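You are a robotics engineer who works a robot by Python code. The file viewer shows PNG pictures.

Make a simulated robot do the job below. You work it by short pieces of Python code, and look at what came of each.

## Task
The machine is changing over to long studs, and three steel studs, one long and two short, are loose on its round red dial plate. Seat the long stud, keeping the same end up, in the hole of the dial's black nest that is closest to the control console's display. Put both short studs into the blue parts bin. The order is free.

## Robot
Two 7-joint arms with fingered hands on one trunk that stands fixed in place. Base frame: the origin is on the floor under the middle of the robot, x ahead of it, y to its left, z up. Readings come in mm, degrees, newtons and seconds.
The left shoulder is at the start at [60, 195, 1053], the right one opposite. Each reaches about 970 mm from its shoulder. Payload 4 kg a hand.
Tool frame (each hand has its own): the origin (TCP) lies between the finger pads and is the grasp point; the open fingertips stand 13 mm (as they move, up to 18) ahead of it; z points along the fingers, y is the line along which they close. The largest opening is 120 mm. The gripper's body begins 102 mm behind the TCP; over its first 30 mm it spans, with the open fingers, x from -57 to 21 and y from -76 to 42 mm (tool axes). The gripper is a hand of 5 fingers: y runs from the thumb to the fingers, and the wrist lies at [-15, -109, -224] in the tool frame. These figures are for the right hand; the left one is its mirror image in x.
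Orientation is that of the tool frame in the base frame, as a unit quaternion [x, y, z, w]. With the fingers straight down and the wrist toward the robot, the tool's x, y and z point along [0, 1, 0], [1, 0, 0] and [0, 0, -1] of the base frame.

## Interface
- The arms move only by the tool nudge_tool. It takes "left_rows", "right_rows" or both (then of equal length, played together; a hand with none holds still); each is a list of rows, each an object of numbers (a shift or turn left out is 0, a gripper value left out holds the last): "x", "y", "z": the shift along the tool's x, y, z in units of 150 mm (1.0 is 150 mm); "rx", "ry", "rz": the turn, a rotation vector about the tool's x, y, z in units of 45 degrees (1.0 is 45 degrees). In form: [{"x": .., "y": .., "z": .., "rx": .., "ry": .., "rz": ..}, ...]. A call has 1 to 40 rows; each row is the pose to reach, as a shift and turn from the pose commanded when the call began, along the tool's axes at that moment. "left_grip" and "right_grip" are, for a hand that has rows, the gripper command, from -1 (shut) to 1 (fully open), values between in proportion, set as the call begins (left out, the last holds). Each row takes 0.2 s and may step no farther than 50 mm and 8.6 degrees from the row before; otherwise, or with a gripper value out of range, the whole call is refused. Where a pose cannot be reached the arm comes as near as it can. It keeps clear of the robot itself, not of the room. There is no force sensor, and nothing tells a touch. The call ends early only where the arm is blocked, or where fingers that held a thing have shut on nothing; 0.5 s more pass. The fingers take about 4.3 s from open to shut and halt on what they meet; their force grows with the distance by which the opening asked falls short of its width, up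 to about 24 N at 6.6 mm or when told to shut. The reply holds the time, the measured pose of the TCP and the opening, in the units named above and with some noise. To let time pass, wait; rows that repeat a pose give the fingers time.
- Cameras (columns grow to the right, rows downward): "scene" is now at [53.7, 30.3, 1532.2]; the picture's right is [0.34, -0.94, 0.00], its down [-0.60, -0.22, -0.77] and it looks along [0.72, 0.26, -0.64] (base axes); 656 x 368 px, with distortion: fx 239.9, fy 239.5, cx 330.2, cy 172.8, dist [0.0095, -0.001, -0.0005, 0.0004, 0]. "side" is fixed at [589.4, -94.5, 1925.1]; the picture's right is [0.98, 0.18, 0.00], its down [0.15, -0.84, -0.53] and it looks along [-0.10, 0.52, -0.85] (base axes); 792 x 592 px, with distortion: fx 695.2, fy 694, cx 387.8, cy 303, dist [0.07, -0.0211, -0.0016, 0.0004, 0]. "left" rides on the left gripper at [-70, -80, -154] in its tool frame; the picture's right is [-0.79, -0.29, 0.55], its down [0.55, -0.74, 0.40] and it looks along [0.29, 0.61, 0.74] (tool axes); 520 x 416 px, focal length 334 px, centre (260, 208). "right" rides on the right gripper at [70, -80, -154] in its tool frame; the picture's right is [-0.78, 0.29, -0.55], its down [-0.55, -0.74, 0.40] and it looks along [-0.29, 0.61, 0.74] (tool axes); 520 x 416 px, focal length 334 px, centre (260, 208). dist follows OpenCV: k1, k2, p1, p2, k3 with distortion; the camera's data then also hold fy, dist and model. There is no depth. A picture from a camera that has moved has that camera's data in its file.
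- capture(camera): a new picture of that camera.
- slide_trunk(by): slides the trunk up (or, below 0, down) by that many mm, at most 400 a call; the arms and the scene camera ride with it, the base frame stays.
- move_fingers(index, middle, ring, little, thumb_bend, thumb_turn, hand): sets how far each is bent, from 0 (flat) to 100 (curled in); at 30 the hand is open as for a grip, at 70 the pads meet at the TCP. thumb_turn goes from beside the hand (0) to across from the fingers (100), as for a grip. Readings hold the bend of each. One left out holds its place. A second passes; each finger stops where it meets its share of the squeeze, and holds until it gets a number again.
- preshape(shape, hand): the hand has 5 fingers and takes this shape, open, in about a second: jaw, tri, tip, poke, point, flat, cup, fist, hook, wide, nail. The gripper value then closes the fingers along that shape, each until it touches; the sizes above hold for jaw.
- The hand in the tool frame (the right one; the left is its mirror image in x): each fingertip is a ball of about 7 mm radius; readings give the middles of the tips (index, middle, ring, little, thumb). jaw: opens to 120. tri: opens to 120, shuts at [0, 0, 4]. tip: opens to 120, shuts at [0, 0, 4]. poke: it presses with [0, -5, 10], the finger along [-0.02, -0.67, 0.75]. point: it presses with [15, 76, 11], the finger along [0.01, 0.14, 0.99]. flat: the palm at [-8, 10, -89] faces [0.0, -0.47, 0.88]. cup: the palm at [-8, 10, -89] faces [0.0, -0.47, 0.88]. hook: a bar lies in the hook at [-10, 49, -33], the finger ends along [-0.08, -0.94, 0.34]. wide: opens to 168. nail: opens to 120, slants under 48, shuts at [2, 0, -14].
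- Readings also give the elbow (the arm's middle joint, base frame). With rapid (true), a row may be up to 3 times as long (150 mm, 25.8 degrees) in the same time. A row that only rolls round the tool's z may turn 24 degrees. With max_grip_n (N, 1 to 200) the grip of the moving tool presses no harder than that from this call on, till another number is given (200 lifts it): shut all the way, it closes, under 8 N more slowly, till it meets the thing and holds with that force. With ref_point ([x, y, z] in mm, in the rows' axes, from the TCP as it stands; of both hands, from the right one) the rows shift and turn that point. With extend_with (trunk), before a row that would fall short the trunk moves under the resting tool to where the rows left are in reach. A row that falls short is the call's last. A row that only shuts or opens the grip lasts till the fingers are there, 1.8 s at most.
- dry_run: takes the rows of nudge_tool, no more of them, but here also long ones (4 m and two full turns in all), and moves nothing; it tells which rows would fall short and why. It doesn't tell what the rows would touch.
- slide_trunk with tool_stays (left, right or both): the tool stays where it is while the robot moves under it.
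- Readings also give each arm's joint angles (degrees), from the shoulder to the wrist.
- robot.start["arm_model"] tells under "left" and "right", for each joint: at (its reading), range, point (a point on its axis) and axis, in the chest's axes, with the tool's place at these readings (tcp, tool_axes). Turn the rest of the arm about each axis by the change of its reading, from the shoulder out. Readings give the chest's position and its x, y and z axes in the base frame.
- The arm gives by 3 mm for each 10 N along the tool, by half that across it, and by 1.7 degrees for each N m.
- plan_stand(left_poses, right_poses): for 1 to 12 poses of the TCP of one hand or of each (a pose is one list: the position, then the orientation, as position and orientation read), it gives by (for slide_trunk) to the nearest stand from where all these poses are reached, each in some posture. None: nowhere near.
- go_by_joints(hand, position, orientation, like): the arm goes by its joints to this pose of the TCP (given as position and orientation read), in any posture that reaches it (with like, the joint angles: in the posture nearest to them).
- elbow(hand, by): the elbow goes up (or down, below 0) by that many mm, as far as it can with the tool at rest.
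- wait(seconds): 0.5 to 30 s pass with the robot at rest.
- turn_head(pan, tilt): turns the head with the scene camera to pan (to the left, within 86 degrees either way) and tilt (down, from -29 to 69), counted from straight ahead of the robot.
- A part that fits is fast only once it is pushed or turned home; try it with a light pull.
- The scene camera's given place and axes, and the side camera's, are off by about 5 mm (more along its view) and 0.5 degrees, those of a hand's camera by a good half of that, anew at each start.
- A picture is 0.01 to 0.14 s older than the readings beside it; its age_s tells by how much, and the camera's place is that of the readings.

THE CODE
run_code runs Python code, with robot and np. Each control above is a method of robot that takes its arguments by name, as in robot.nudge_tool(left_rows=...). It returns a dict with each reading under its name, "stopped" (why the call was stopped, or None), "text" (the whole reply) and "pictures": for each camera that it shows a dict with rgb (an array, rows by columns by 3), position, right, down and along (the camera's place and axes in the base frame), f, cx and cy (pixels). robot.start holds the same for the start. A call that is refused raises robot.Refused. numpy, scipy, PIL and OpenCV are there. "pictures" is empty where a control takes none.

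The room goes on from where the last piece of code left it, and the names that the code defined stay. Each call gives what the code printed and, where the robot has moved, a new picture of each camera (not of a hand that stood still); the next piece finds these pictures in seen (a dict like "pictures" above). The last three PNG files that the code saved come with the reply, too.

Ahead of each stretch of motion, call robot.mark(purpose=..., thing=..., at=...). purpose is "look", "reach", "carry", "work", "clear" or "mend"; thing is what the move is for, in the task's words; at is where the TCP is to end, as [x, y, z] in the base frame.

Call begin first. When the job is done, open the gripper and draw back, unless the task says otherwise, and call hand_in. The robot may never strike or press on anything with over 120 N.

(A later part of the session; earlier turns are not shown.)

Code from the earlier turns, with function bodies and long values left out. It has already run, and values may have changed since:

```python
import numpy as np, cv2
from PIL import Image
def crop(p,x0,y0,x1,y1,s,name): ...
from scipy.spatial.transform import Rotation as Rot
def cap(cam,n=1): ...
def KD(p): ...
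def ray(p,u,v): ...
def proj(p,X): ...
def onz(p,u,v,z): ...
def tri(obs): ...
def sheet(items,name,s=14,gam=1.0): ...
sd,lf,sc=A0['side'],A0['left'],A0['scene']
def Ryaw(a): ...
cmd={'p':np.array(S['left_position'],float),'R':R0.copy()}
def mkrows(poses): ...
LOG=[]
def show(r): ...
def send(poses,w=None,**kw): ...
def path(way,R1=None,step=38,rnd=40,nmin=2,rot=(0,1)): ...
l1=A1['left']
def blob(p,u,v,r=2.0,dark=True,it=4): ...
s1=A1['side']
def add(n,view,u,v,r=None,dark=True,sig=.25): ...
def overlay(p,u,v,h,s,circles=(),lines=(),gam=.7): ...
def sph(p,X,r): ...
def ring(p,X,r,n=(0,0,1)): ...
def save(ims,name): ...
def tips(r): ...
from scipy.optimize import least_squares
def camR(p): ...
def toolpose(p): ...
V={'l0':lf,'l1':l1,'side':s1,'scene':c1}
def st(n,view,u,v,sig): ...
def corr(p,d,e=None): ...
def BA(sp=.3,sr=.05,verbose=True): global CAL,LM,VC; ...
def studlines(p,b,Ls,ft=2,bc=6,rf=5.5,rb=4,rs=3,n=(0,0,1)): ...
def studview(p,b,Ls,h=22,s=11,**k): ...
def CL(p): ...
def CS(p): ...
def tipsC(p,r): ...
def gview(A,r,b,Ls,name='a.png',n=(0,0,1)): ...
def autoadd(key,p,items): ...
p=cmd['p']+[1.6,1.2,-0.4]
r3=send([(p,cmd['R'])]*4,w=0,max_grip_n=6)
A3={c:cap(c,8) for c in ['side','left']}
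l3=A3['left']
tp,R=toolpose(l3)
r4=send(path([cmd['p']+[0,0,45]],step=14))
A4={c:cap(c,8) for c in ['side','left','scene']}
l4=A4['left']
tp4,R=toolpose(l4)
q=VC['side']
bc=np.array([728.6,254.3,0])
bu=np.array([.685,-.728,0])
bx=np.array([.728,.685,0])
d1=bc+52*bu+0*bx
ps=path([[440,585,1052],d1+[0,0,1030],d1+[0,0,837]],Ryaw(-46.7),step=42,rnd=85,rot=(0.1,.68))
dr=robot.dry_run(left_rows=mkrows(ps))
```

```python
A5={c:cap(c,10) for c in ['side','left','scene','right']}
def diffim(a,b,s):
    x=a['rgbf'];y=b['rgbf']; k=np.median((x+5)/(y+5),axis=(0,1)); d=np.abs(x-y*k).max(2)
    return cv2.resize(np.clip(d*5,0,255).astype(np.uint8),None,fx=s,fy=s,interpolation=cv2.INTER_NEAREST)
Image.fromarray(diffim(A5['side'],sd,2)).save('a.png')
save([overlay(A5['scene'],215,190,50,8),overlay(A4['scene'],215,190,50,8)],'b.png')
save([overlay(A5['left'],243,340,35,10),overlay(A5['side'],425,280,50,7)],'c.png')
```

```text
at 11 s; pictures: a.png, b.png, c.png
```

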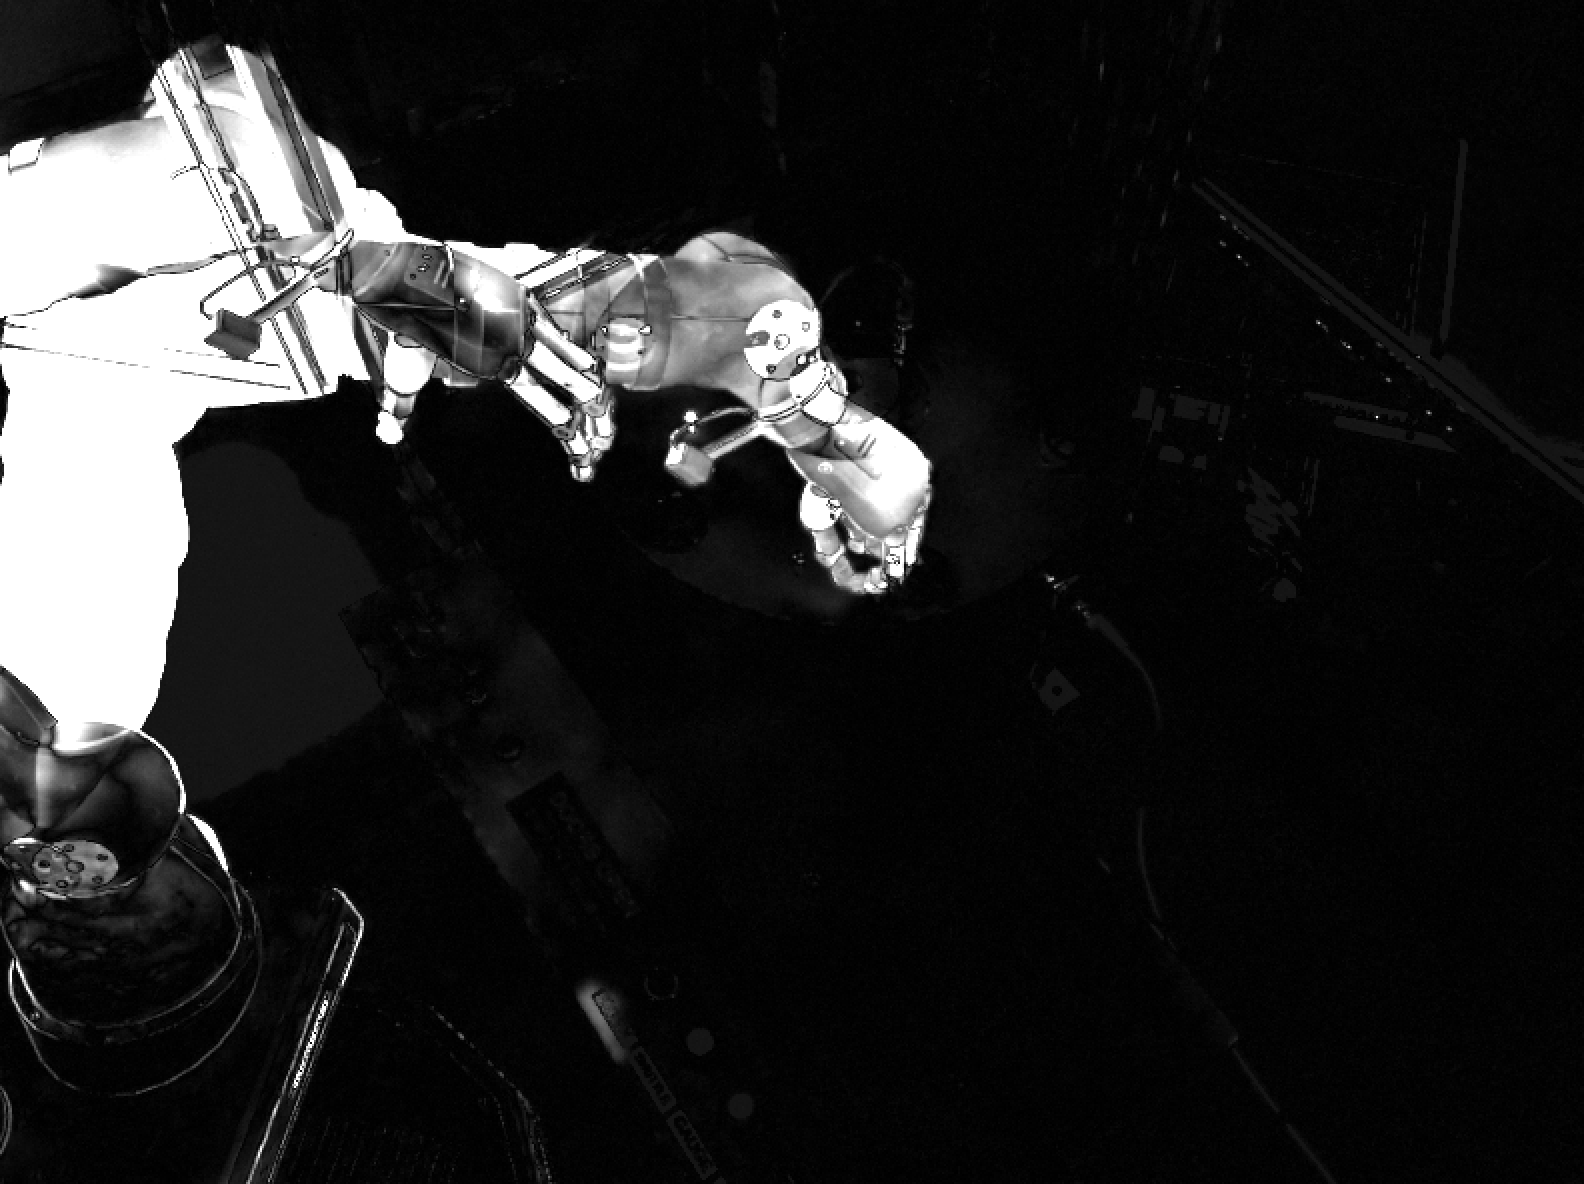

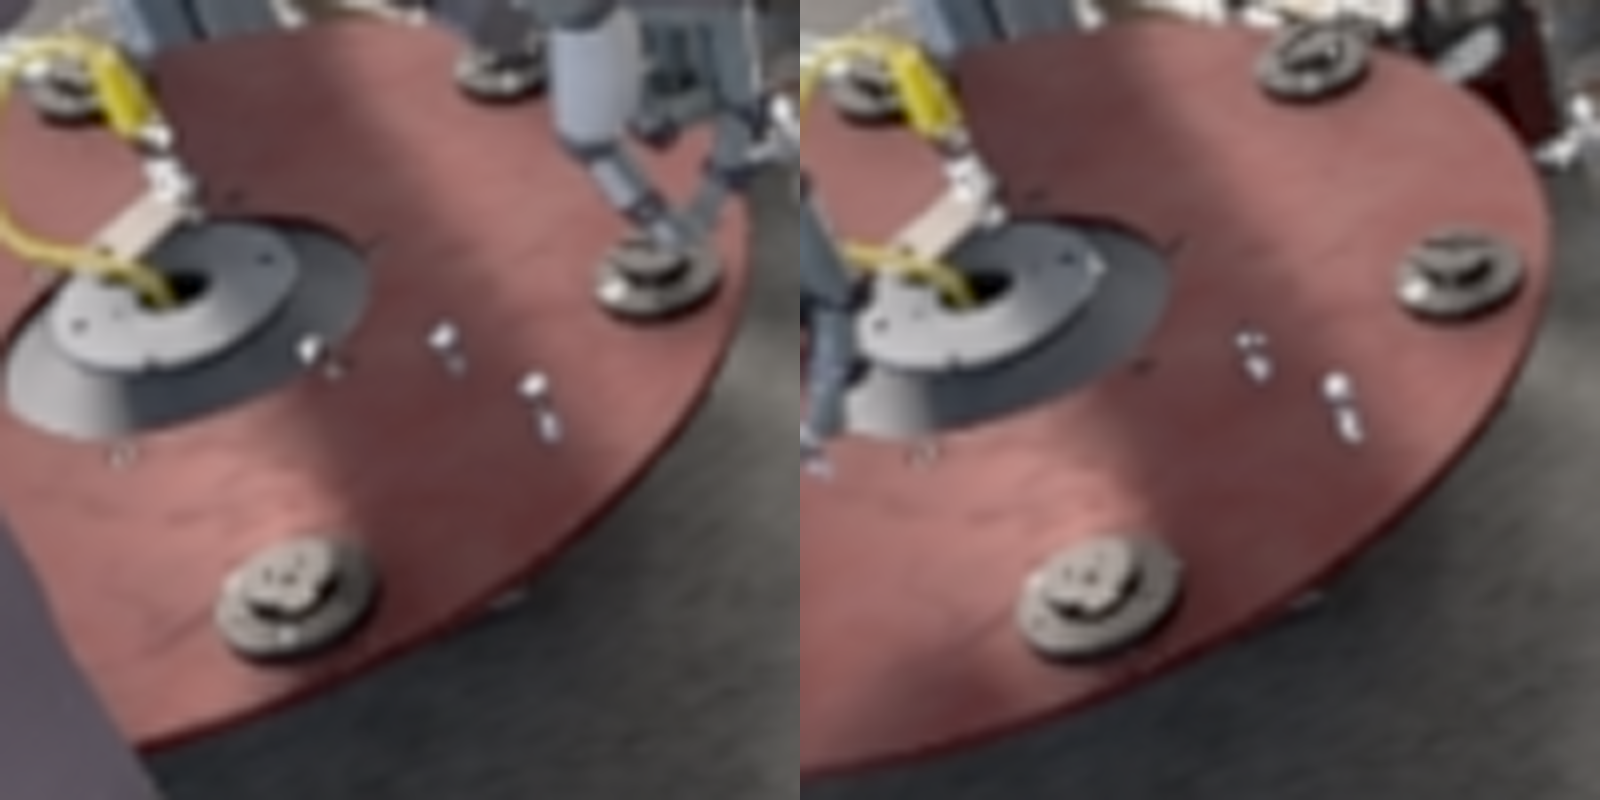

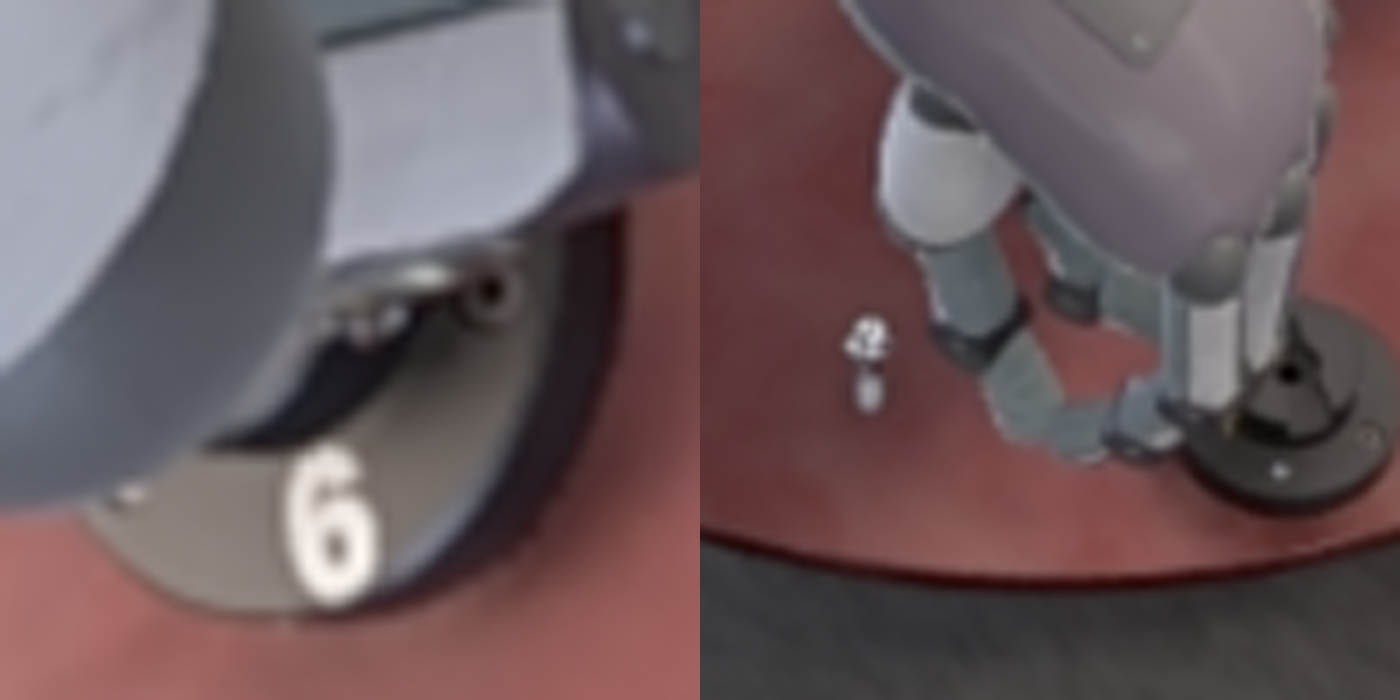

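```python
c5=A5['scene']
ob=[(LM['Lb']+[0,0,28],blob(c5,165+534/8,140+385/8,2.5,False)),(LM['S1b']+[0,0,20],blob(c5,165+443/8,140+336/8,2.5,False)),(LM['scA'],(165+122/8,140+455/8)),(LM['hole'],(165+290/8,140+579/8)),(LM['br'],blob(c5,274,181,1.5))]
def fitcam(p,ob):
    f=lambda d: np.r_[np.ravel([proj(corr(p,d),X)[0]-uv for X,uv in ob])/.3,d/[4,4,7,.4,.4,.4]]
    s=least_squares(f,np.zeros(6)); print(s.x,s.fun[:-6]*.3); return s.x
CAL['scene']=CALscene=fitcam(c5,ob); q=corr(c5,CALscene)
h=blob(c5,204,183.75,2.5,False); t=(165+335/8,140+370/8)
print(h,onz(q,*h,955.5),onz(q,*t,954))
# cable
qs=VC['side']; q4=corr(A4['scene'],CALscene)
def yellow(p,x0,y0,x1,y1):
    a=p['rgbf'][y0:y1,x0:x1]; m=(a[...,0]-a[...,2]>45)&(a[...,1]-a[...,2]>40); v,u=np.nonzero(m); return np.c_[u+x0+.5,v+y0+.5]
ys=yellow(c5,150,135,195,185)
for uv in [(420,192),(417,180),(411,168),(408.5,157),(411,146),(419,137),(430,131.5),(441,130),(450,134),(453,142)]:
    c=[tri([(qs,*uv),(q,*y)]) for y in ys]; c=[x for x in c if x[1][0]<1.2]
    print(uv,[np.round(x[0]).tolist() for x in c][::2])
print('hub',[onz(qs,u,v,951).round(1) for u,v in [(380.5,198),(464.5,198),(423,230)]], tri([(qs,399.3,198.3),(q,165+80/8,140+325/8)]))
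save([overlay(c5,205,183,16,22),overlay(A4['scene'],205,183,16,22)],'a.png')
save([overlay(s1,425,180,60,6),overlay(c5,180,168,36,10)],'b.png')
save([overlay(l1,245,220,90,4),overlay(l4,235,210,90,4)],'c.png')
```

```text
[ 2.33  1.76  0.2  -0.09  0.12 -0.14] [ 0.03  0.23  0.41 -0.02 -0.21  0.13 -0.07 -0.16 -0.12 -0.18]
(203.54138449377942, 183.63756235418268) [494.03 659.67 955.5 ] [488.26 640.71 954.  ]
(420, 192) []
(417, 180) [[483.0, 735.0, 989.0]]
(411, 168) [[481.0, 669.0, 1091.0], [480.0, 676.0, 1083.0], [480.0, 681.0, 1078.0], [470.0, 748.0, 1004.0], [470.0, 751.0, 1000.0]]
(408.5, 157) [[477.0, 667.0, 1117.0], [477.0, 670.0, 1113.0], [476.0, 675.0, 1109.0], [475.0, 679.0, 1104.0], [475.0, 682.0, 1100.0], [475.0, 685.0, 1096.0], [463.0, 762.0, 1015.0], [463.0, 765.0, 1010.0]]
(411, 146) [[477.0, 689.0, 1119.0], [477.0, 692.0, 1115.0], [466.0, 763.0, 1042.0], [466.0, 766.0, 1037.0], [466.0, 770.0, 1033.0]]
(419, 137) [[486.0, 719.0, 1108.0], [485.0, 724.0, 1103.0], [484.0, 730.0, 1099.0], [481.0, 755.0, 1075.0], [480.0, 763.0, 1065.0], [479.0, 767.0, 1061.0], [479.0, 770.0, 1057.0], [478.0, 776.0, 1052.0], [478.0, 779.0, 1047.0]]
(430, 131.5) [[499.0, 759.0, 1083.0], [497.0, 771.0, 1073.0], [497.0, 774.0, 1068.0], [496.0, 780.0, 1063.0], [496.0, 784.0, 1059.0], [495.0, 790.0, 1053.0], [494.0, 796.0, 1048.0], [494.0, 799.0, 1044.0]]
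(441, 130) [[515.0, 778.0, 1072.0], [514.0, 790.0, 1061.0], [513.0, 800.0, 1052.0], [513.0, 803.0, 1047.0], [511.0, 816.0, 1036.0], [511.0, 823.0, 1030.0], [511.0, 826.0, 1025.0], [510.0, 833.0, 1019.0], [510.0, 837.0, 1014.0]]
(450, 134) [[531.0, 779.0, 1066.0], [530.0, 785.0, 1060.0], [525.0, 857.0, 989.0], [524.0, 869.0, 977.0], [524.0, 873.0, 972.0], [524.0, 877.0, 966.0]]
(453, 142) [[538.0, 767.0, 1060.0], [537.0, 774.0, 1054.0], [537.0, 777.0, 1050.0], [537.0, 781.0, 1045.0], [530.0, 888.0, 938.0], [530.0, 892.0, 933.0]]
hub [array([421.2, 713.6, 951. ]), array([571.2, 741.2, 951. ]), array([508.9, 655.7, 951. ])] (array([452.5 , 712.04, 980.85]), [14.6, 14.6])
at 11 s; pictures: a.png, b.png, c.png
```

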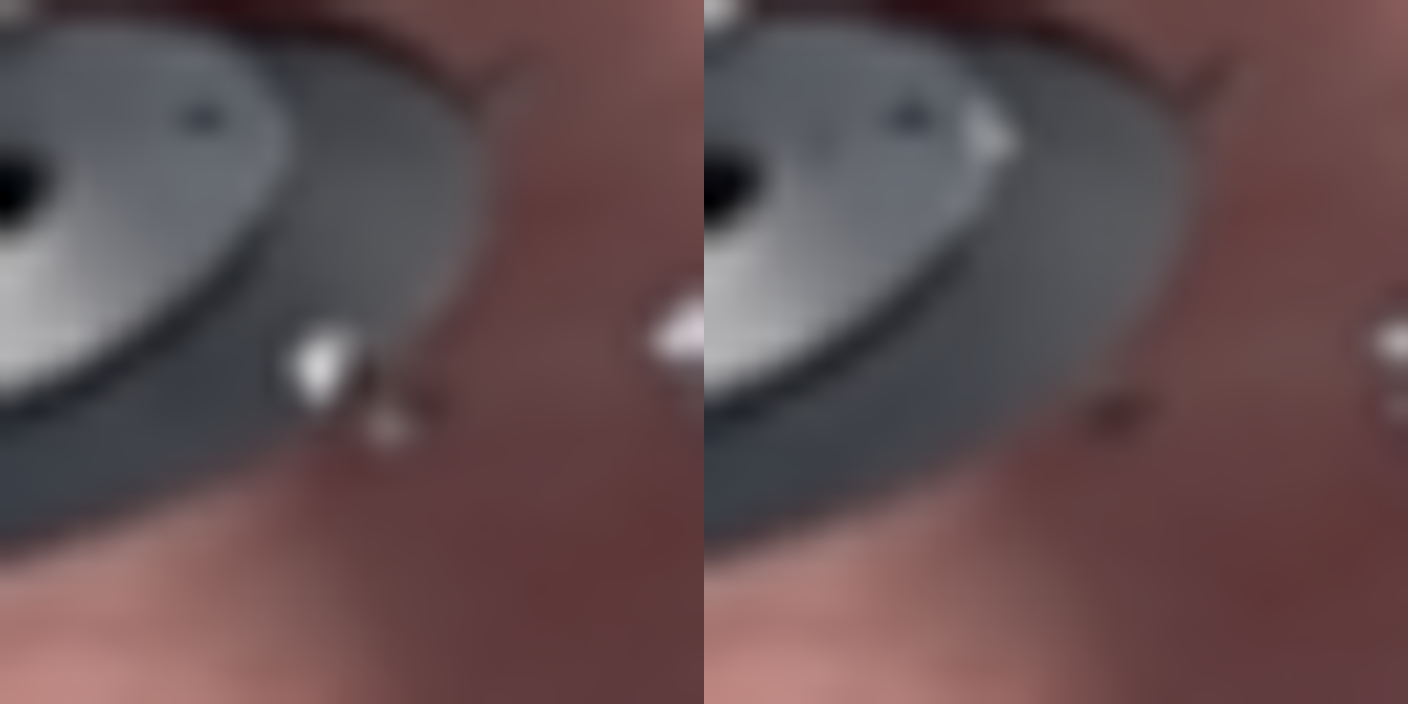

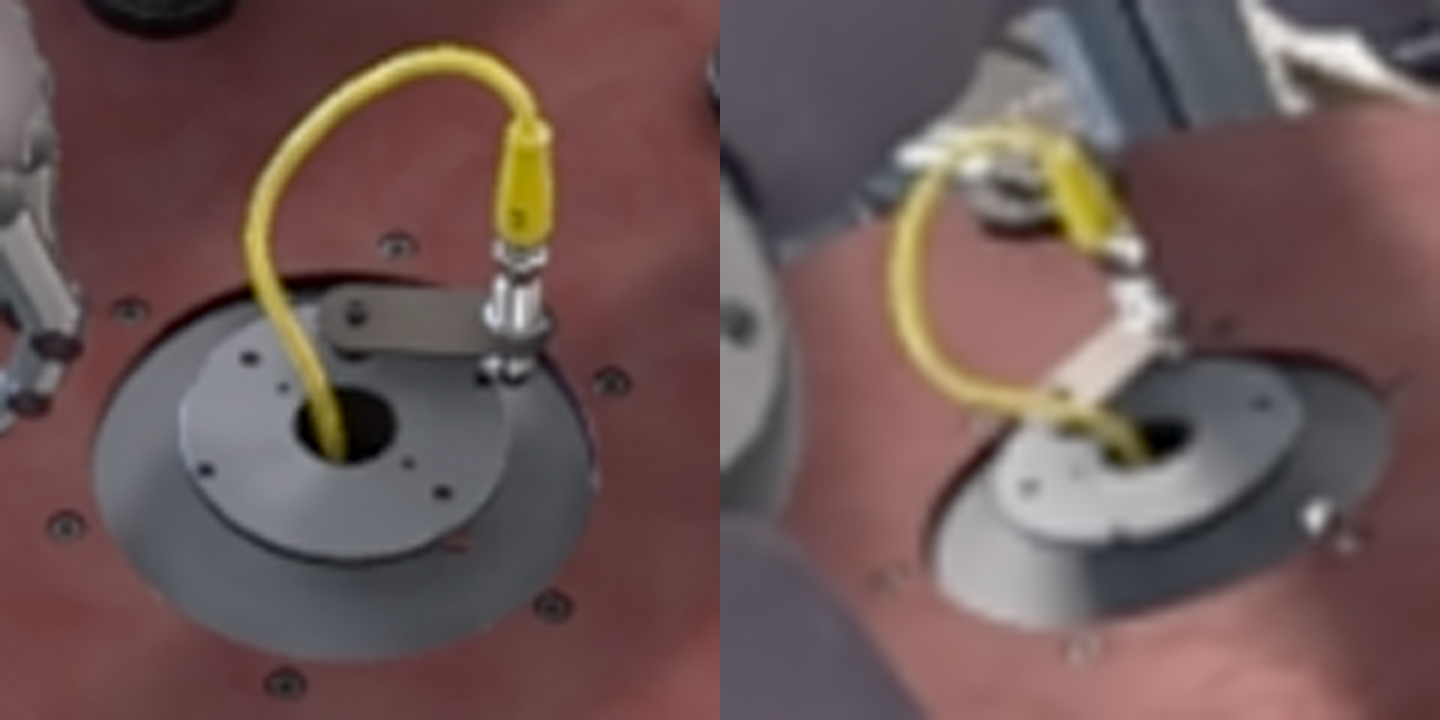

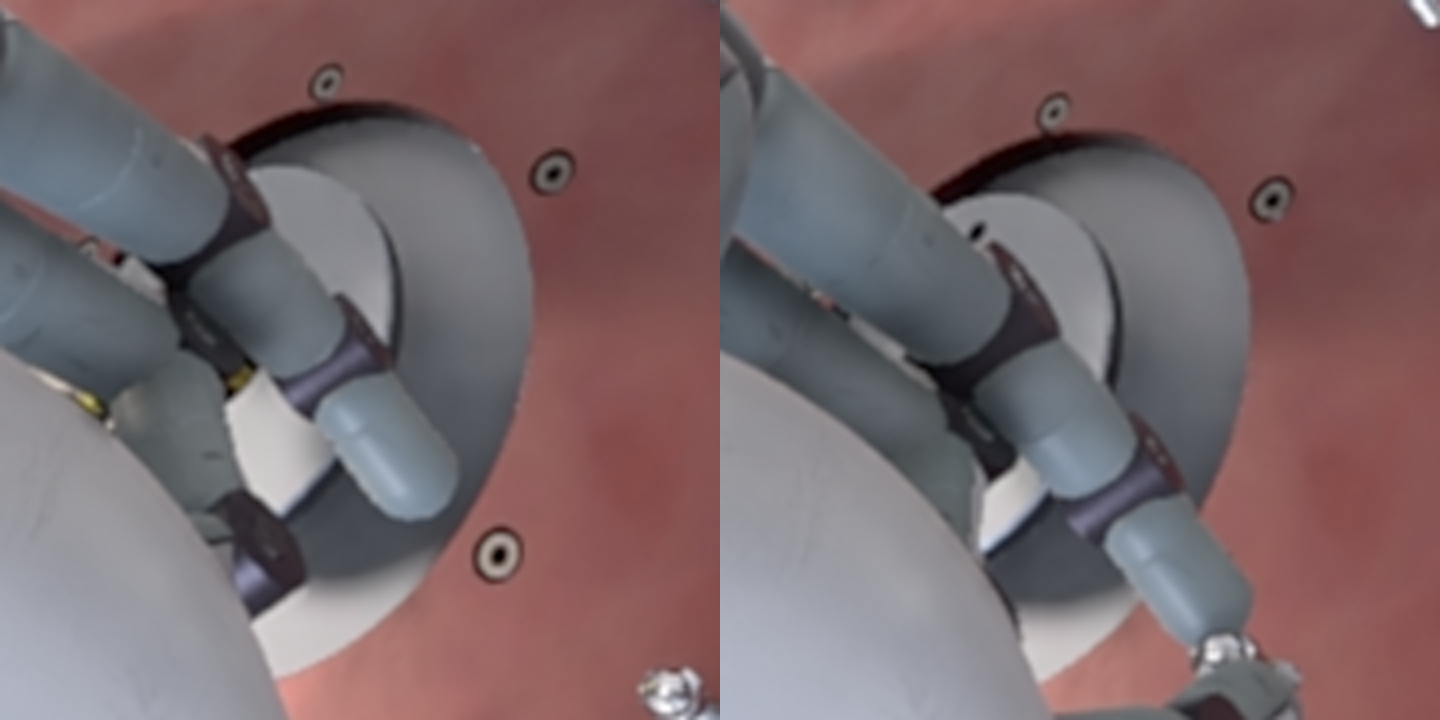

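```python
def send(poses,w=None,**kw):
    rows=mkrows(poses)
    if w is not None: kw['left_grip']=float(np.clip(w/60-1,-1,1))
    r=robot.nudge_tool(left_rows=rows,**kw)
    cmd['p']=np.array(poses[-1][0],float); cmd['R']=poses[-1][1].copy()
    if r['stopped']:
        print('STOPPED',r['stopped']); cmd['p'],cmd['R']=toolpose(cap('left'))
    LOG.append((cmd['p'].copy(),cmd['R'].copy(),r))
    return r
def look(n=8):
    A={c:cap(c,n) for c in ['side','left','scene']}; tp,R=toolpose(A['left']); A['tp']=tp; A['R']=R
    print('cmd',cmd['p'],'is',tp,'rot err',Rot.from_matrix(R@cmd['R'].T).as_rotvec(degrees=True)); return A
cmd['p'],cmd['R']=toolpose(A5['left']); print(cmd)
robot.mark(purpose='mend',thing='short stud that fell on the dial',at=[491,650,962])
r=robot.preshape(shape='nail',hand='left'); show(r)
r6=send(path([[497,630,1045],[491,650,1005]],Ryaw(-17),step=20,rnd=50),w=22,max_grip_n=5); show(r6)
A6=look()
save([overlay(A6['left'],290,290,70,6),overlay(A6['side'],415,225,30,14)],'a.png')
```

```text
{'p': array([ 540.11,  471.6 , 1049.14]), 'R': array([[ 0.33,  0.95, -0.01],
       [ 0.95, -0.33,  0.  ],
       [ 0.  , -0.01, -1.  ]])}
stopped None
time 11.9
left_position [538.7, 472.1, 1047.5]
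left_orientation [0.814, 0.581, -0.003, -0.002]
left_grip_width 111.3
left_bend [30.0, 93.0, 95.0, 96.0, 36.0, 98.0]
left_fingertips [[-0.2, 66.5, 5.0], [9.5, -6.6, -57.9], [23.6, -9.5, -66.4], [36.8, -10.6, -73.4], [-0.1, -65.9, 1.0]]
left_joint angles [1.1, 9.6, -25.4, 88.7, 17.3, 49.7, -57.5]
left_elbow [152.2, 327.8, 1368.8]
chest position [1.8, 1.6, 1053.6]
stopped None
time 15.2
left_position [489.8, 649.6, 1001.3]
left_orientation [0.805, 0.593, 0.0, 0.0]
left_grip_width 22.5
left_bend [71.0, 93.0, 95.0, 96.0, 51.0, 100.0]
left_fingertips [[-0.7, 17.8, -13.2], [9.2, -7.3, -55.7], [23.6, -9.5, -66.4], [36.8, -10.6, -73.4], [-0.9, -19.2, -14.2]]
left_joint angles [29.7, 25.2, -24.4, 63.1, 34.8, 67.2, -79.2]
left_elbow [206.4, 395.6, 1301.3]
chest position [1.6, 0.8, 1052.9]
cmd [ 491.  650. 1005.] is [ 488.9   649.86 1003.75] rot err [-0.04  0.01 -0.2 ]
at 15 s; pictures: scene, left, side, a.png
```

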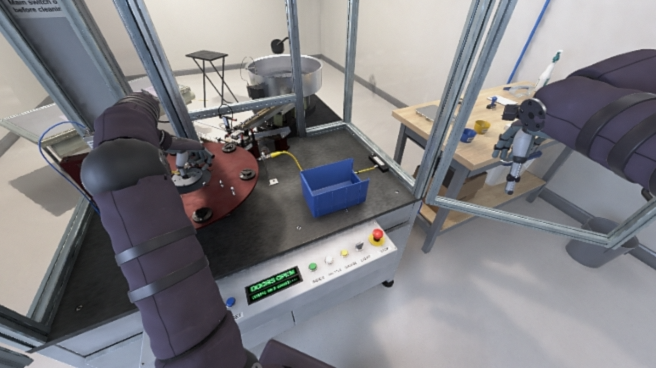

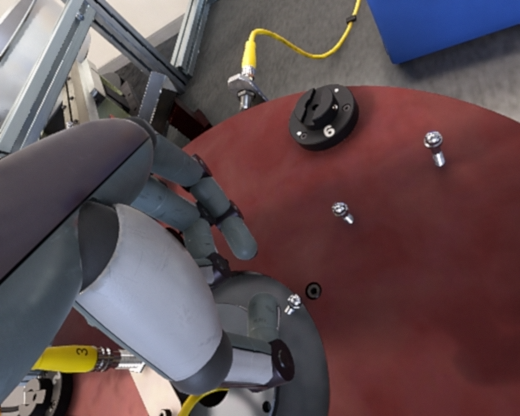

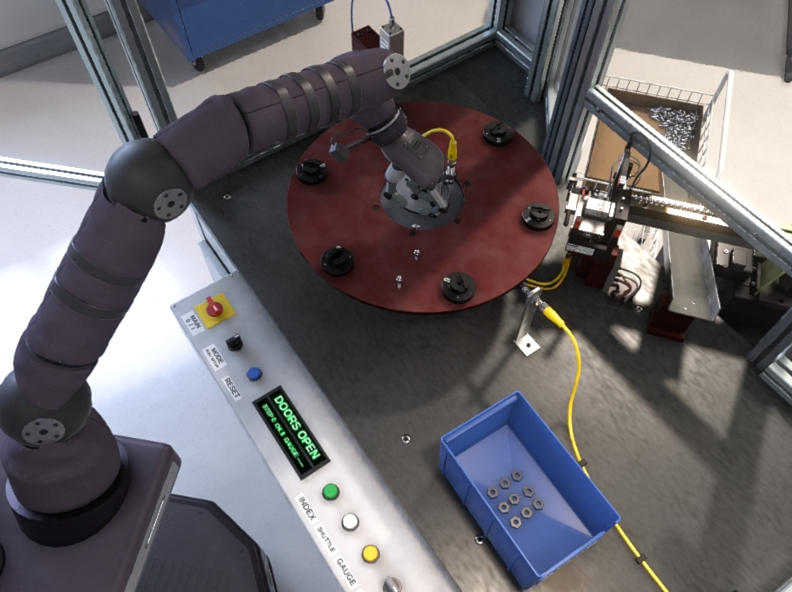

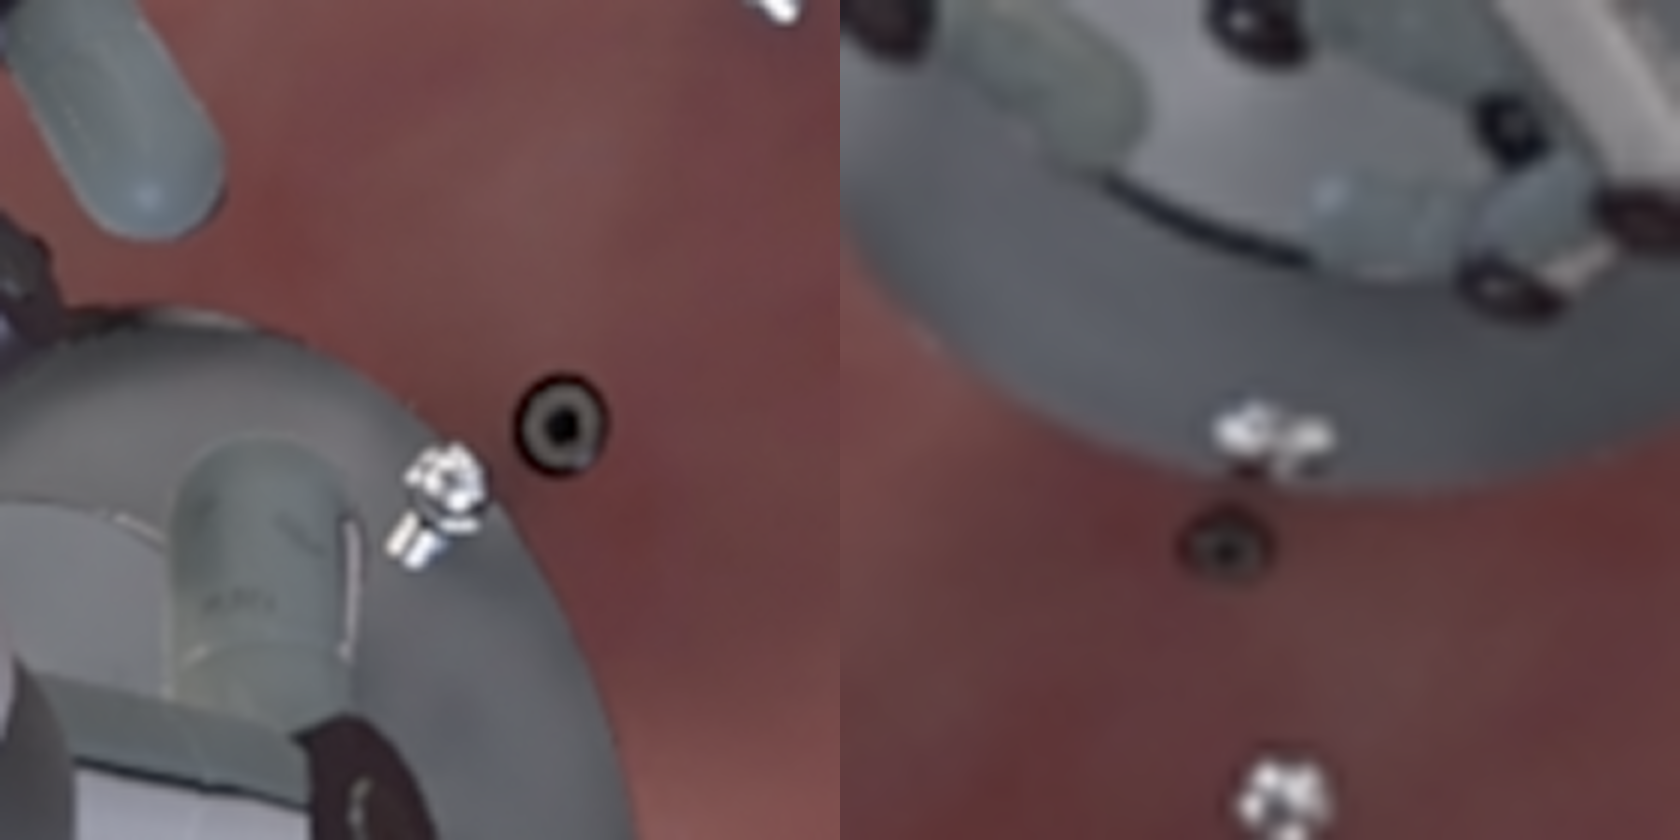

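```python
ims=[];ims2=[]
for i in range(5):
    a=cap('left');b=cap('side'); ims.append(overlay(a,296,302,20,8)); ims2.append(overlay(b,415,229,10,16))
Image.fromarray(np.vstack([np.hstack(ims),np.hstack(ims2)])).save('a.png')
A7=look()
save([overlay(A7['left'],296,302,25,10),overlay(A7['side'],415,229,12.5*0+10,25),overlay(A7['scene'],205,183,10,25)],'b.png')
```

```text
cmd [ 491.  650. 1005.] is [ 488.9   649.86 1003.75] rot err [-0.04  0.01 -0.2 ]
Traceback (most recent call last):
  File "code21", line 7, in <module>
    save([overlay(A7['left'],296,302,25,10),overlay(A7['side'],415,229,12.5*0+10,25),overlay(A7['scene'],205,183,10,25)],'b.png')
                                            ~~~~~~~^^^^^^^^^^^^^^^^^^^^^^^^^^^^^^^^^
  File "code9", line 3, in overlay
    a=cv2.getRectSubPix(p['rgbf'].astype(np.float32)[:,:,0],(2*h,2*h),(u-.5,v-.5))
cv2.error: OpenCV(4.12.0) :-1: error: (-5:Bad argument) in function 'getRectSubPix'
> Overload resolution failed:
>  - Can't parse 'patchSize'. Sequence item with index 0 has a wrong type
>  - Can't parse 'patchSize'. Sequence item with index 0 has a wrong type
at 15 s; pictures: a.png
```

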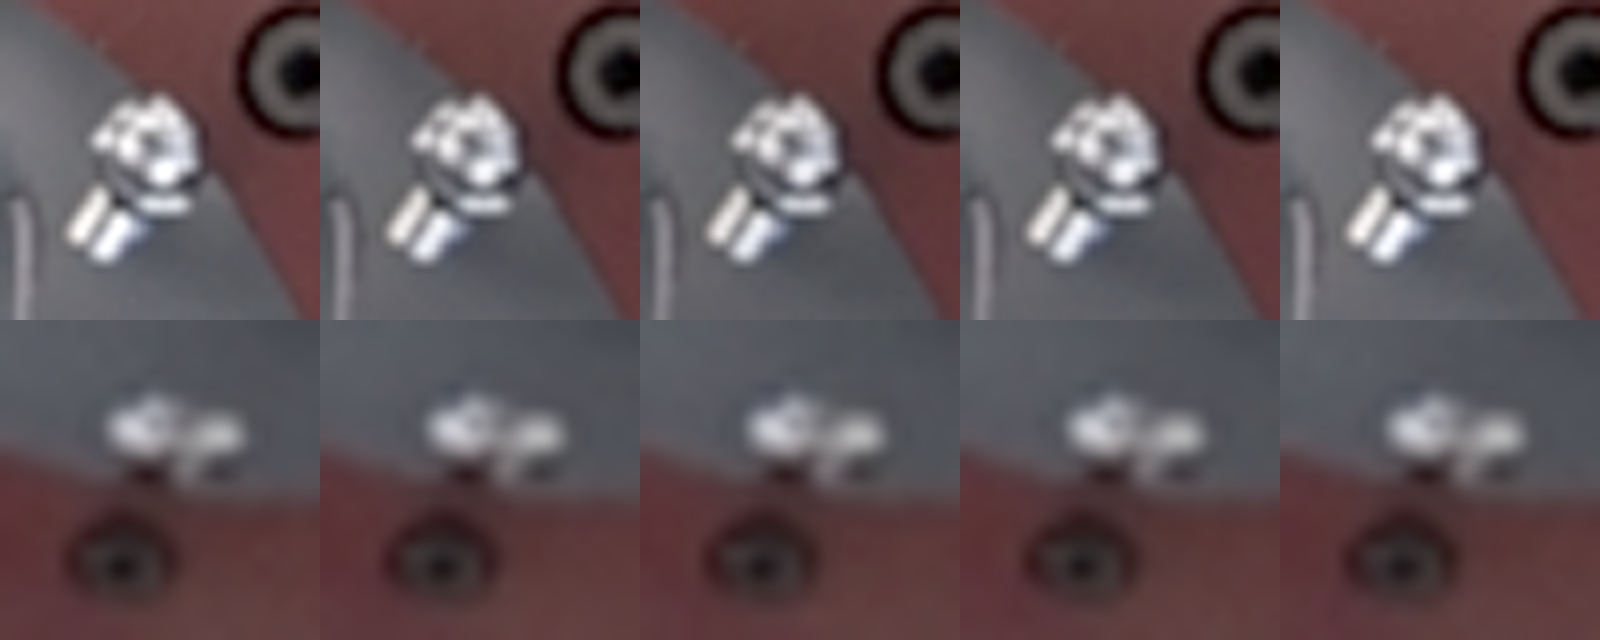

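```python
l6=A7['left']
autoadd('l6',l6,[('scB',3.5,True),('p6a',3,False),('n6',7,False)])
BA(verbose=True)
ql,qs=VC['l6'],VC['side']; qc=corr(A7['scene'],CALscene)
for z in [965,960,955,950,945,940,935]:
    H=onz(ql,294.75,300.75,z);T=onz(ql,287.5,312.4,z)
    print(z,H,proj(qs,H)[0],proj(qc,H)[0],T,proj(qs,T)[0],proj(qc,T)[0])
def dif(a,b):
    d=dict(a); k=np.median((a['rgbf']+5)/(b['rgbf']+5),axis=(0,1)); d['rgbf']=100+1.5*(a['rgbf']-b['rgbf']*k); return d
save([overlay(A7['left'],296,302,25,10),overlay(A7['side'],415,229,10,25),overlay(A7['scene'],205,183,10,25)],'b.png')
save([overlay(dif(A7['side'],s1),415,229,12,25),overlay(A7['scene'],205,183,30,10)],'a.png')
```

```text
scB [311.8  292.28] (314.11, 291.24)
p6a [335.14  90.99] (336.53, 90.24)
n6 [327.46 131.87] (329.41, 132.17)
cost 27.457090221938238 58 {'left': array([ 2.62, -0.27,  0.27, -0.01,  0.12,  0.6 ]), 'side': array([ 1.04, -3.58, -3.89, -0.32, -0.32,  0.2 ]), 'z': np.float64(950.8448124755107)} [0.49 0.56 0.93 0.11 0.12 0.16 3.27 3.43 3.27 0.16 0.16 0.16] 0.9306341064010314
[[-0.04 -0.04 -0.11 -0.02  0.02 -0.01]
 [ 0.26 -0.25 -0.33 -0.03  0.01  0.01]
 [-0.31 -0.03  0.22  0.02 -0.02 -0.02]
 [ 0.07  0.32  0.18  0.03 -0.02  0.01]]
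hole [376.53 557.7  970.31] [0.54 0.54 0.89]
scA [417.36 689.87 950.87] [0.53 0.59 0.94]
scB [491.37 643.22 950.82] [0.57 0.53 0.94]
scC [564.7  685.56 950.73] [0.78 0.67 0.96]
pinA [357.41 545.17 961.68] [0.59 0.59 1.  ]
nsA [379.41 535.81 961.05] [0.63 0.6  1.03]
nsB [355.98 566.36 961.22] [0.59 0.55 1.12]
Lb [488.52 529.08 950.88] [0.78 0.73 0.96]
S1b [507.8  591.61 950.95] [0.81 0.75 0.97]
S2b [368.27 663.5  950.82] [0.62 0.76 0.97]
green [427.47 221.57 775.27] [1.55 1.3  2.55]
blue [240.34 409.44 776.7 ] [1.18 1.28 3.13]
screw [536.81 324.21 800.74] [1.31 1.1  2.15]
binA [700.77 385.44 927.58] [1.51 1.2  2.02]
nut1 [744.92 234.58 813.25] [1.78 1.38 2.37]
nut2 [723.45 252.51 813.91] [1.71 1.32 2.31]
p6a [587.28 519.14 963.51] [0.93 0.79 1.09]
n6 [564.56 550.28 962.46] [0.86 0.7  1.08]
br [725.7  536.69 810.44] [1.42 1.15 2.16]
[('scA', 'side', [np.float64(-0.09), np.float64(0.69)]), ('Lb', 'l1', [np.float64(0.53), np.float64(0.53)]), ('S1b', 'side', [np.float64(0.58), np.float64(-0.34)]), ('S1b', 'l0', [np.float64(0.56), np.float64(0.03)]), ('S1b', 'l1', [np.float64(0.56), np.float64(0.51)]), ('S2b', 'side', [np.float64(0.33), np.float64(-0.55)]), ('S2b', 'l1', [np.float64(0.66), np.float64(0.02)]), ('n6', 'l1', [np.float64(0.09), np.float64(0.69)]), ('tip0', 'l1', [np.float64(0.12), np.float64(0.59)]), ('tip4', 'l1', [np.float64(0.43), np.float64(-1.07)])]
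965 [489.67 653.83 965.  ] [412.62 223.93] [203.15 182.79] [487.91 662.26 965.  ] [412.41 220.03] [200.83 182.55]
960 [492.25 655.11 960.  ] [414.12 225.33] [203.87 183.3 ] [490.44 663.76 960.  ] [413.91 221.35] [201.5  183.06]
955 [494.83 656.38 955.  ] [415.61 226.73] [204.58 183.8 ] [492.98 665.25 955.  ] [415.39 222.65] [202.17 183.55]
950 [497.41 657.66 950.  ] [417.09 228.11] [205.28 184.29] [495.51 666.75 950.  ] [416.86 223.94] [202.82 184.04]
945 [500.   658.94 945.  ] [418.56 229.48] [205.97 184.78] [498.05 668.24 945.  ] [418.32 225.22] [203.47 184.52]
940 [502.58 660.21 940.  ] [420.02 230.84] [206.65 185.26] [500.58 669.74 940.  ] [419.76 226.49] [204.11 184.99]
935 [505.16 661.49 935.  ] [421.46 232.19] [207.33 185.73] [503.12 671.24 935.  ] [421.2  227.75] [204.74 185.46]
at 15 s; pictures: b.png, a.png
```

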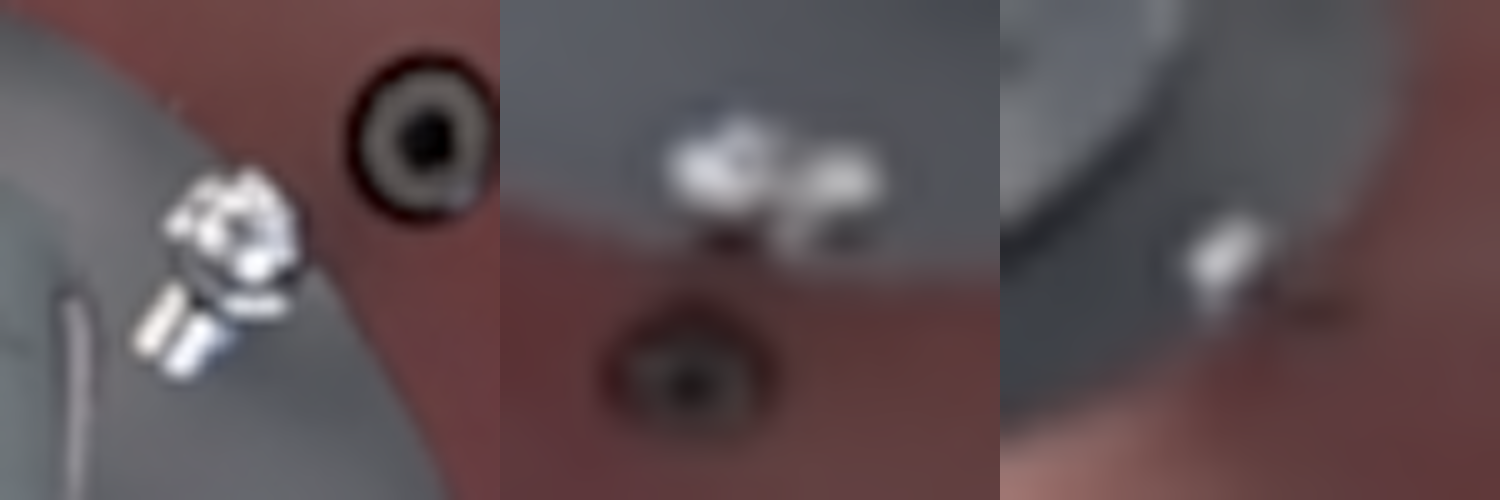

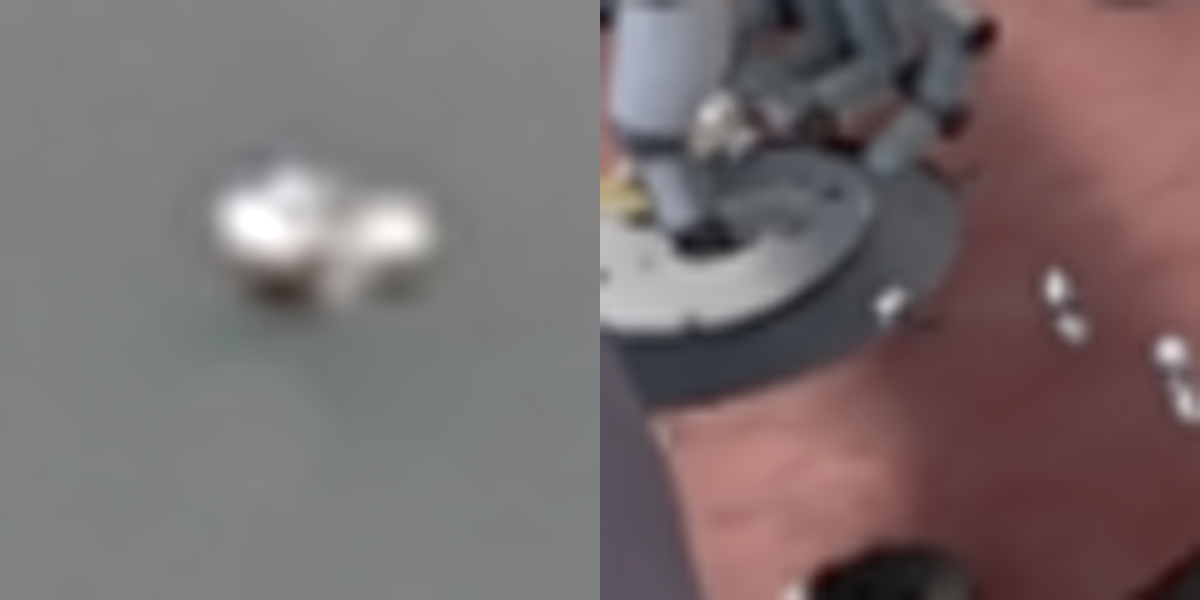

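```python
A7=look(16); l6=A7['left']; V['l6']=l6; ql=dict(VC['l6']); ql['rgbf']=l6['rgbf']; qs=dict(VC['side']); qs['rgbf']=A7['side']['rgbf']; qc=corr(A7['scene'],CALscene)
save([overlay(ql,343,212,22,12,gam=.9),overlay(ql,435,149,22,12,gam=.9),overlay(ql,293,305,22,12,gam=1.3)],'a.png')
# rim and hub
cen=LM['scA']+LM['scC']-LM['scB']; print(cen,[np.linalg.norm(LM[k]-cen) for k in ['scA','scB','scC']])
def rimpts(p,angs):
    out=[]
    g=(p['rgbf'][...,0]-p['rgbf'][...,1])/(p['rgbf'].sum(2)+1)
    from scipy.ndimage import map_coordinates
    for a in np.radians(angs):
        rr=np.linspace(69,81,121); X=cen+np.c_[np.cos(a)*rr,np.sin(a)*rr,0*rr]; uv=proj(p,X); s=map_coordinates(g,[uv[:,1]-.5,uv[:,0]-.5],order=1)
        th=(s[:10].mean()+s[-10:].mean())/2; out.append(round(float(rr[np.argmax(s>th)]),1))
    return out
print(rimpts(ql,range(-130,-20,10))); print(rimpts(VC['l1'],range(-170,-50,10))); print(rimpts(VC['side'],range(-170,0,10)))
q1=VC['side']
print(tri([(q1,365+206/6,120+469/6),(qc,175+(692-600)/10,153+320/10)]))
zt=955
save([overlay(q1,423,198,50,8,lines=[ring(q1,cen,75),ring(q1,[cen[0],cen[1],zt],49)]),overlay(ql,260,335,80,5,lines=[ring(ql,cen,75),ring(ql,[cen[0],cen[1],zt],49)])],'b.png')
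```

```text
cmd [ 491.  650. 1005.] is [ 488.9   649.86 1003.75] rot err [-0.04  0.01 -0.2 ]
[490.69 732.2  950.77] [np.float64(84.67061063909199), np.float64(88.98255422310591), np.float64(87.47880662405672)]
[74.1, 74.9, 76.2, 77.0, 78.0, 78.4, 78.9, 79.0, 79.7, 79.4, 72.8]
[72.6, 72.7, 70.5, 72.5, 73.5, 75.1, 76.1, 77.3, 77.9, 78.5, 78.8, 78.8]
[72.5, 73.6, 74.0, 74.0, 74.6, 75.9, 77.0, 77.8, 78.2, 78.6, 78.5, 78.8, 78.7, 79.1, 79.3, 79.4, 79.4]
(array([457.14, 704.96, 966.8 ]), [0.4, 0.4])
at 15 s; pictures: a.png, b.png
```

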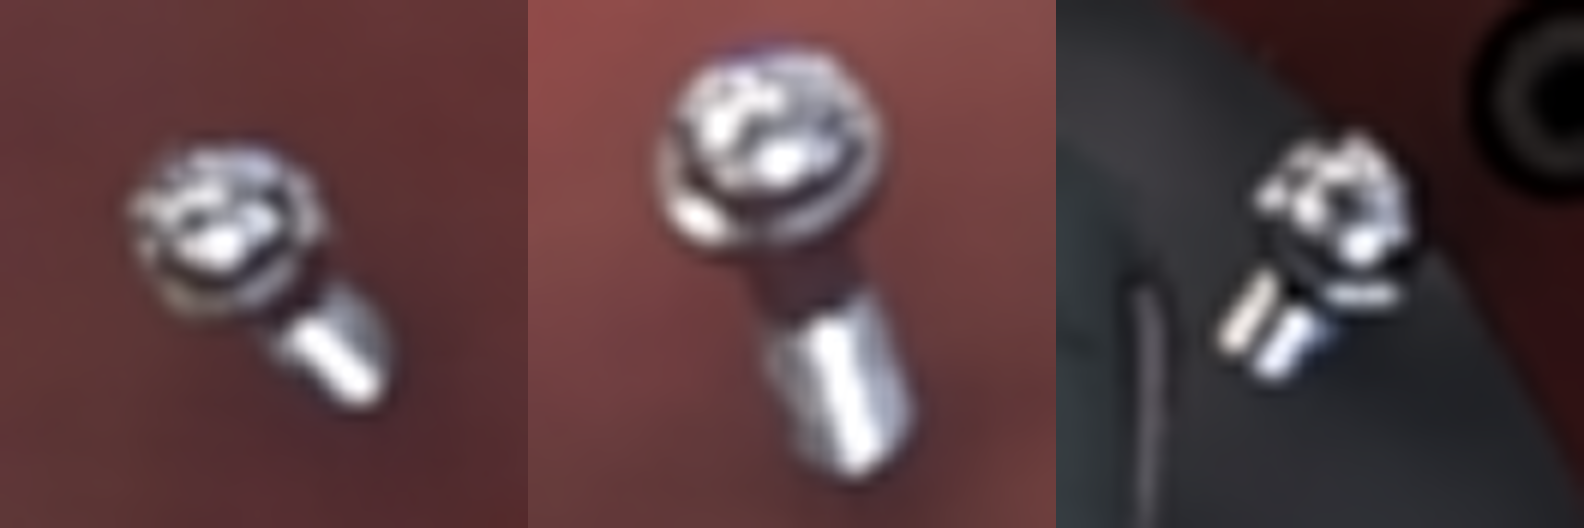

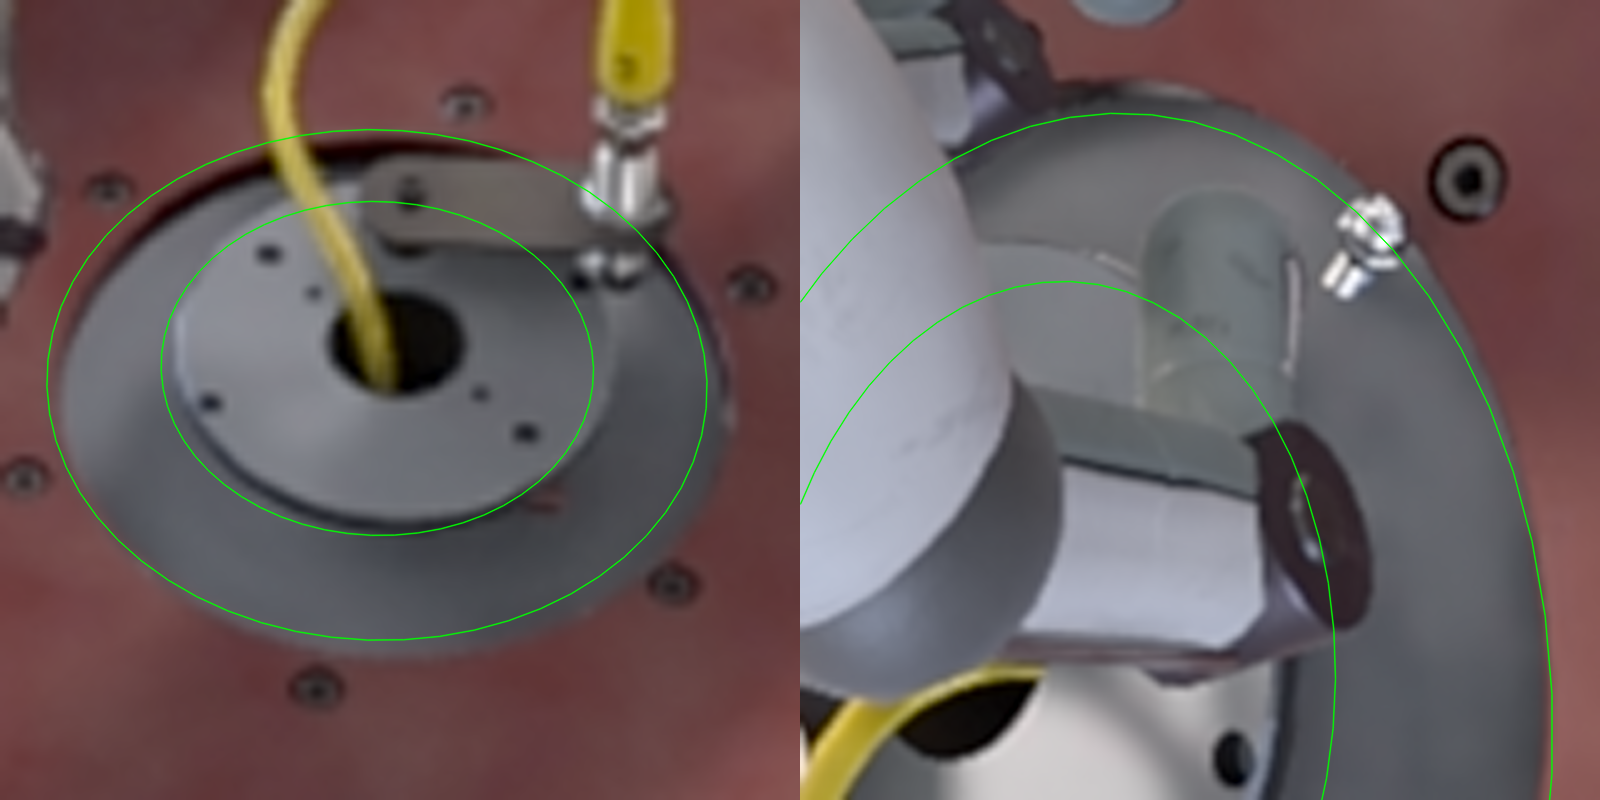

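```python
tp,R=A7['tp'],A7['R']
def ontool(p,u,v,x):
    o,d=ray(p,u,v); o=R.T@(o-tp); d=R.T@d; return o+d*(x-o[0])/d[0]
for n,(u,v,x) in dict(midPIP=(432.9,204.3,2),midDIP=(414.6,196.4,2),idxDIP=(433.2,215.7,-9),idxPIP=(442.5,211,-11)).items(): print(n,ontool(qs,u,v,x))
print('midPIP hand cam',ontool(ql,219,266,2))
cen=np.array([493.6,729.6,950.8])
kw=dict(ft=2,bc=2.5,rf=4.9,rb=3.8,rs=2.6)
save([studview(ql,LM['S1b'],16.5,h=22,s=12,**kw),studview(ql,LM['Lb'],24.5,h=22,s=12,**kw),studview(qs,LM['S1b'],16.5,h=11,s=24,**kw)],'a.png')
H=np.array([494.3,656.3,956.0]); T=np.array([501.3,668.9,941.5]); n=(H-T); print(np.linalg.norm(n)); n/=np.linalg.norm(n); T=H-19*n
save([overlay(p,*proj(p,(H+T)/2)[0].round(),h,s,lines=studlines(p,T,16.5,n=n,**kw)+[ring(p,cen,76)]) for p,h,s in [(ql,22,12),(qs,11,24),(qc,11,24)]],'b.png')
TT=tp+np.array(r6['left_fingertips'])@R.T
save([overlay(p,*proj(p,TT[[0,4]].mean(0))[0].round(),h,s,lines=[sph(p,TT[0],7),sph(p,TT[4],7.8)]) for p,h,s in [(ql,80,5),(qs,40,10)]],'c.png')
```

```text
midPIP [  2.    35.69 -36.68]
midDIP [  2.     2.12 -38.27]
idxDIP [ -9.    42.31 -23.06]
idxPIP [-11.    58.57 -46.59]
midPIP hand cam [  2.     0.32 -38.28]
20.445292856792257
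at 15 s; pictures: a.png, b.png, c.png
```

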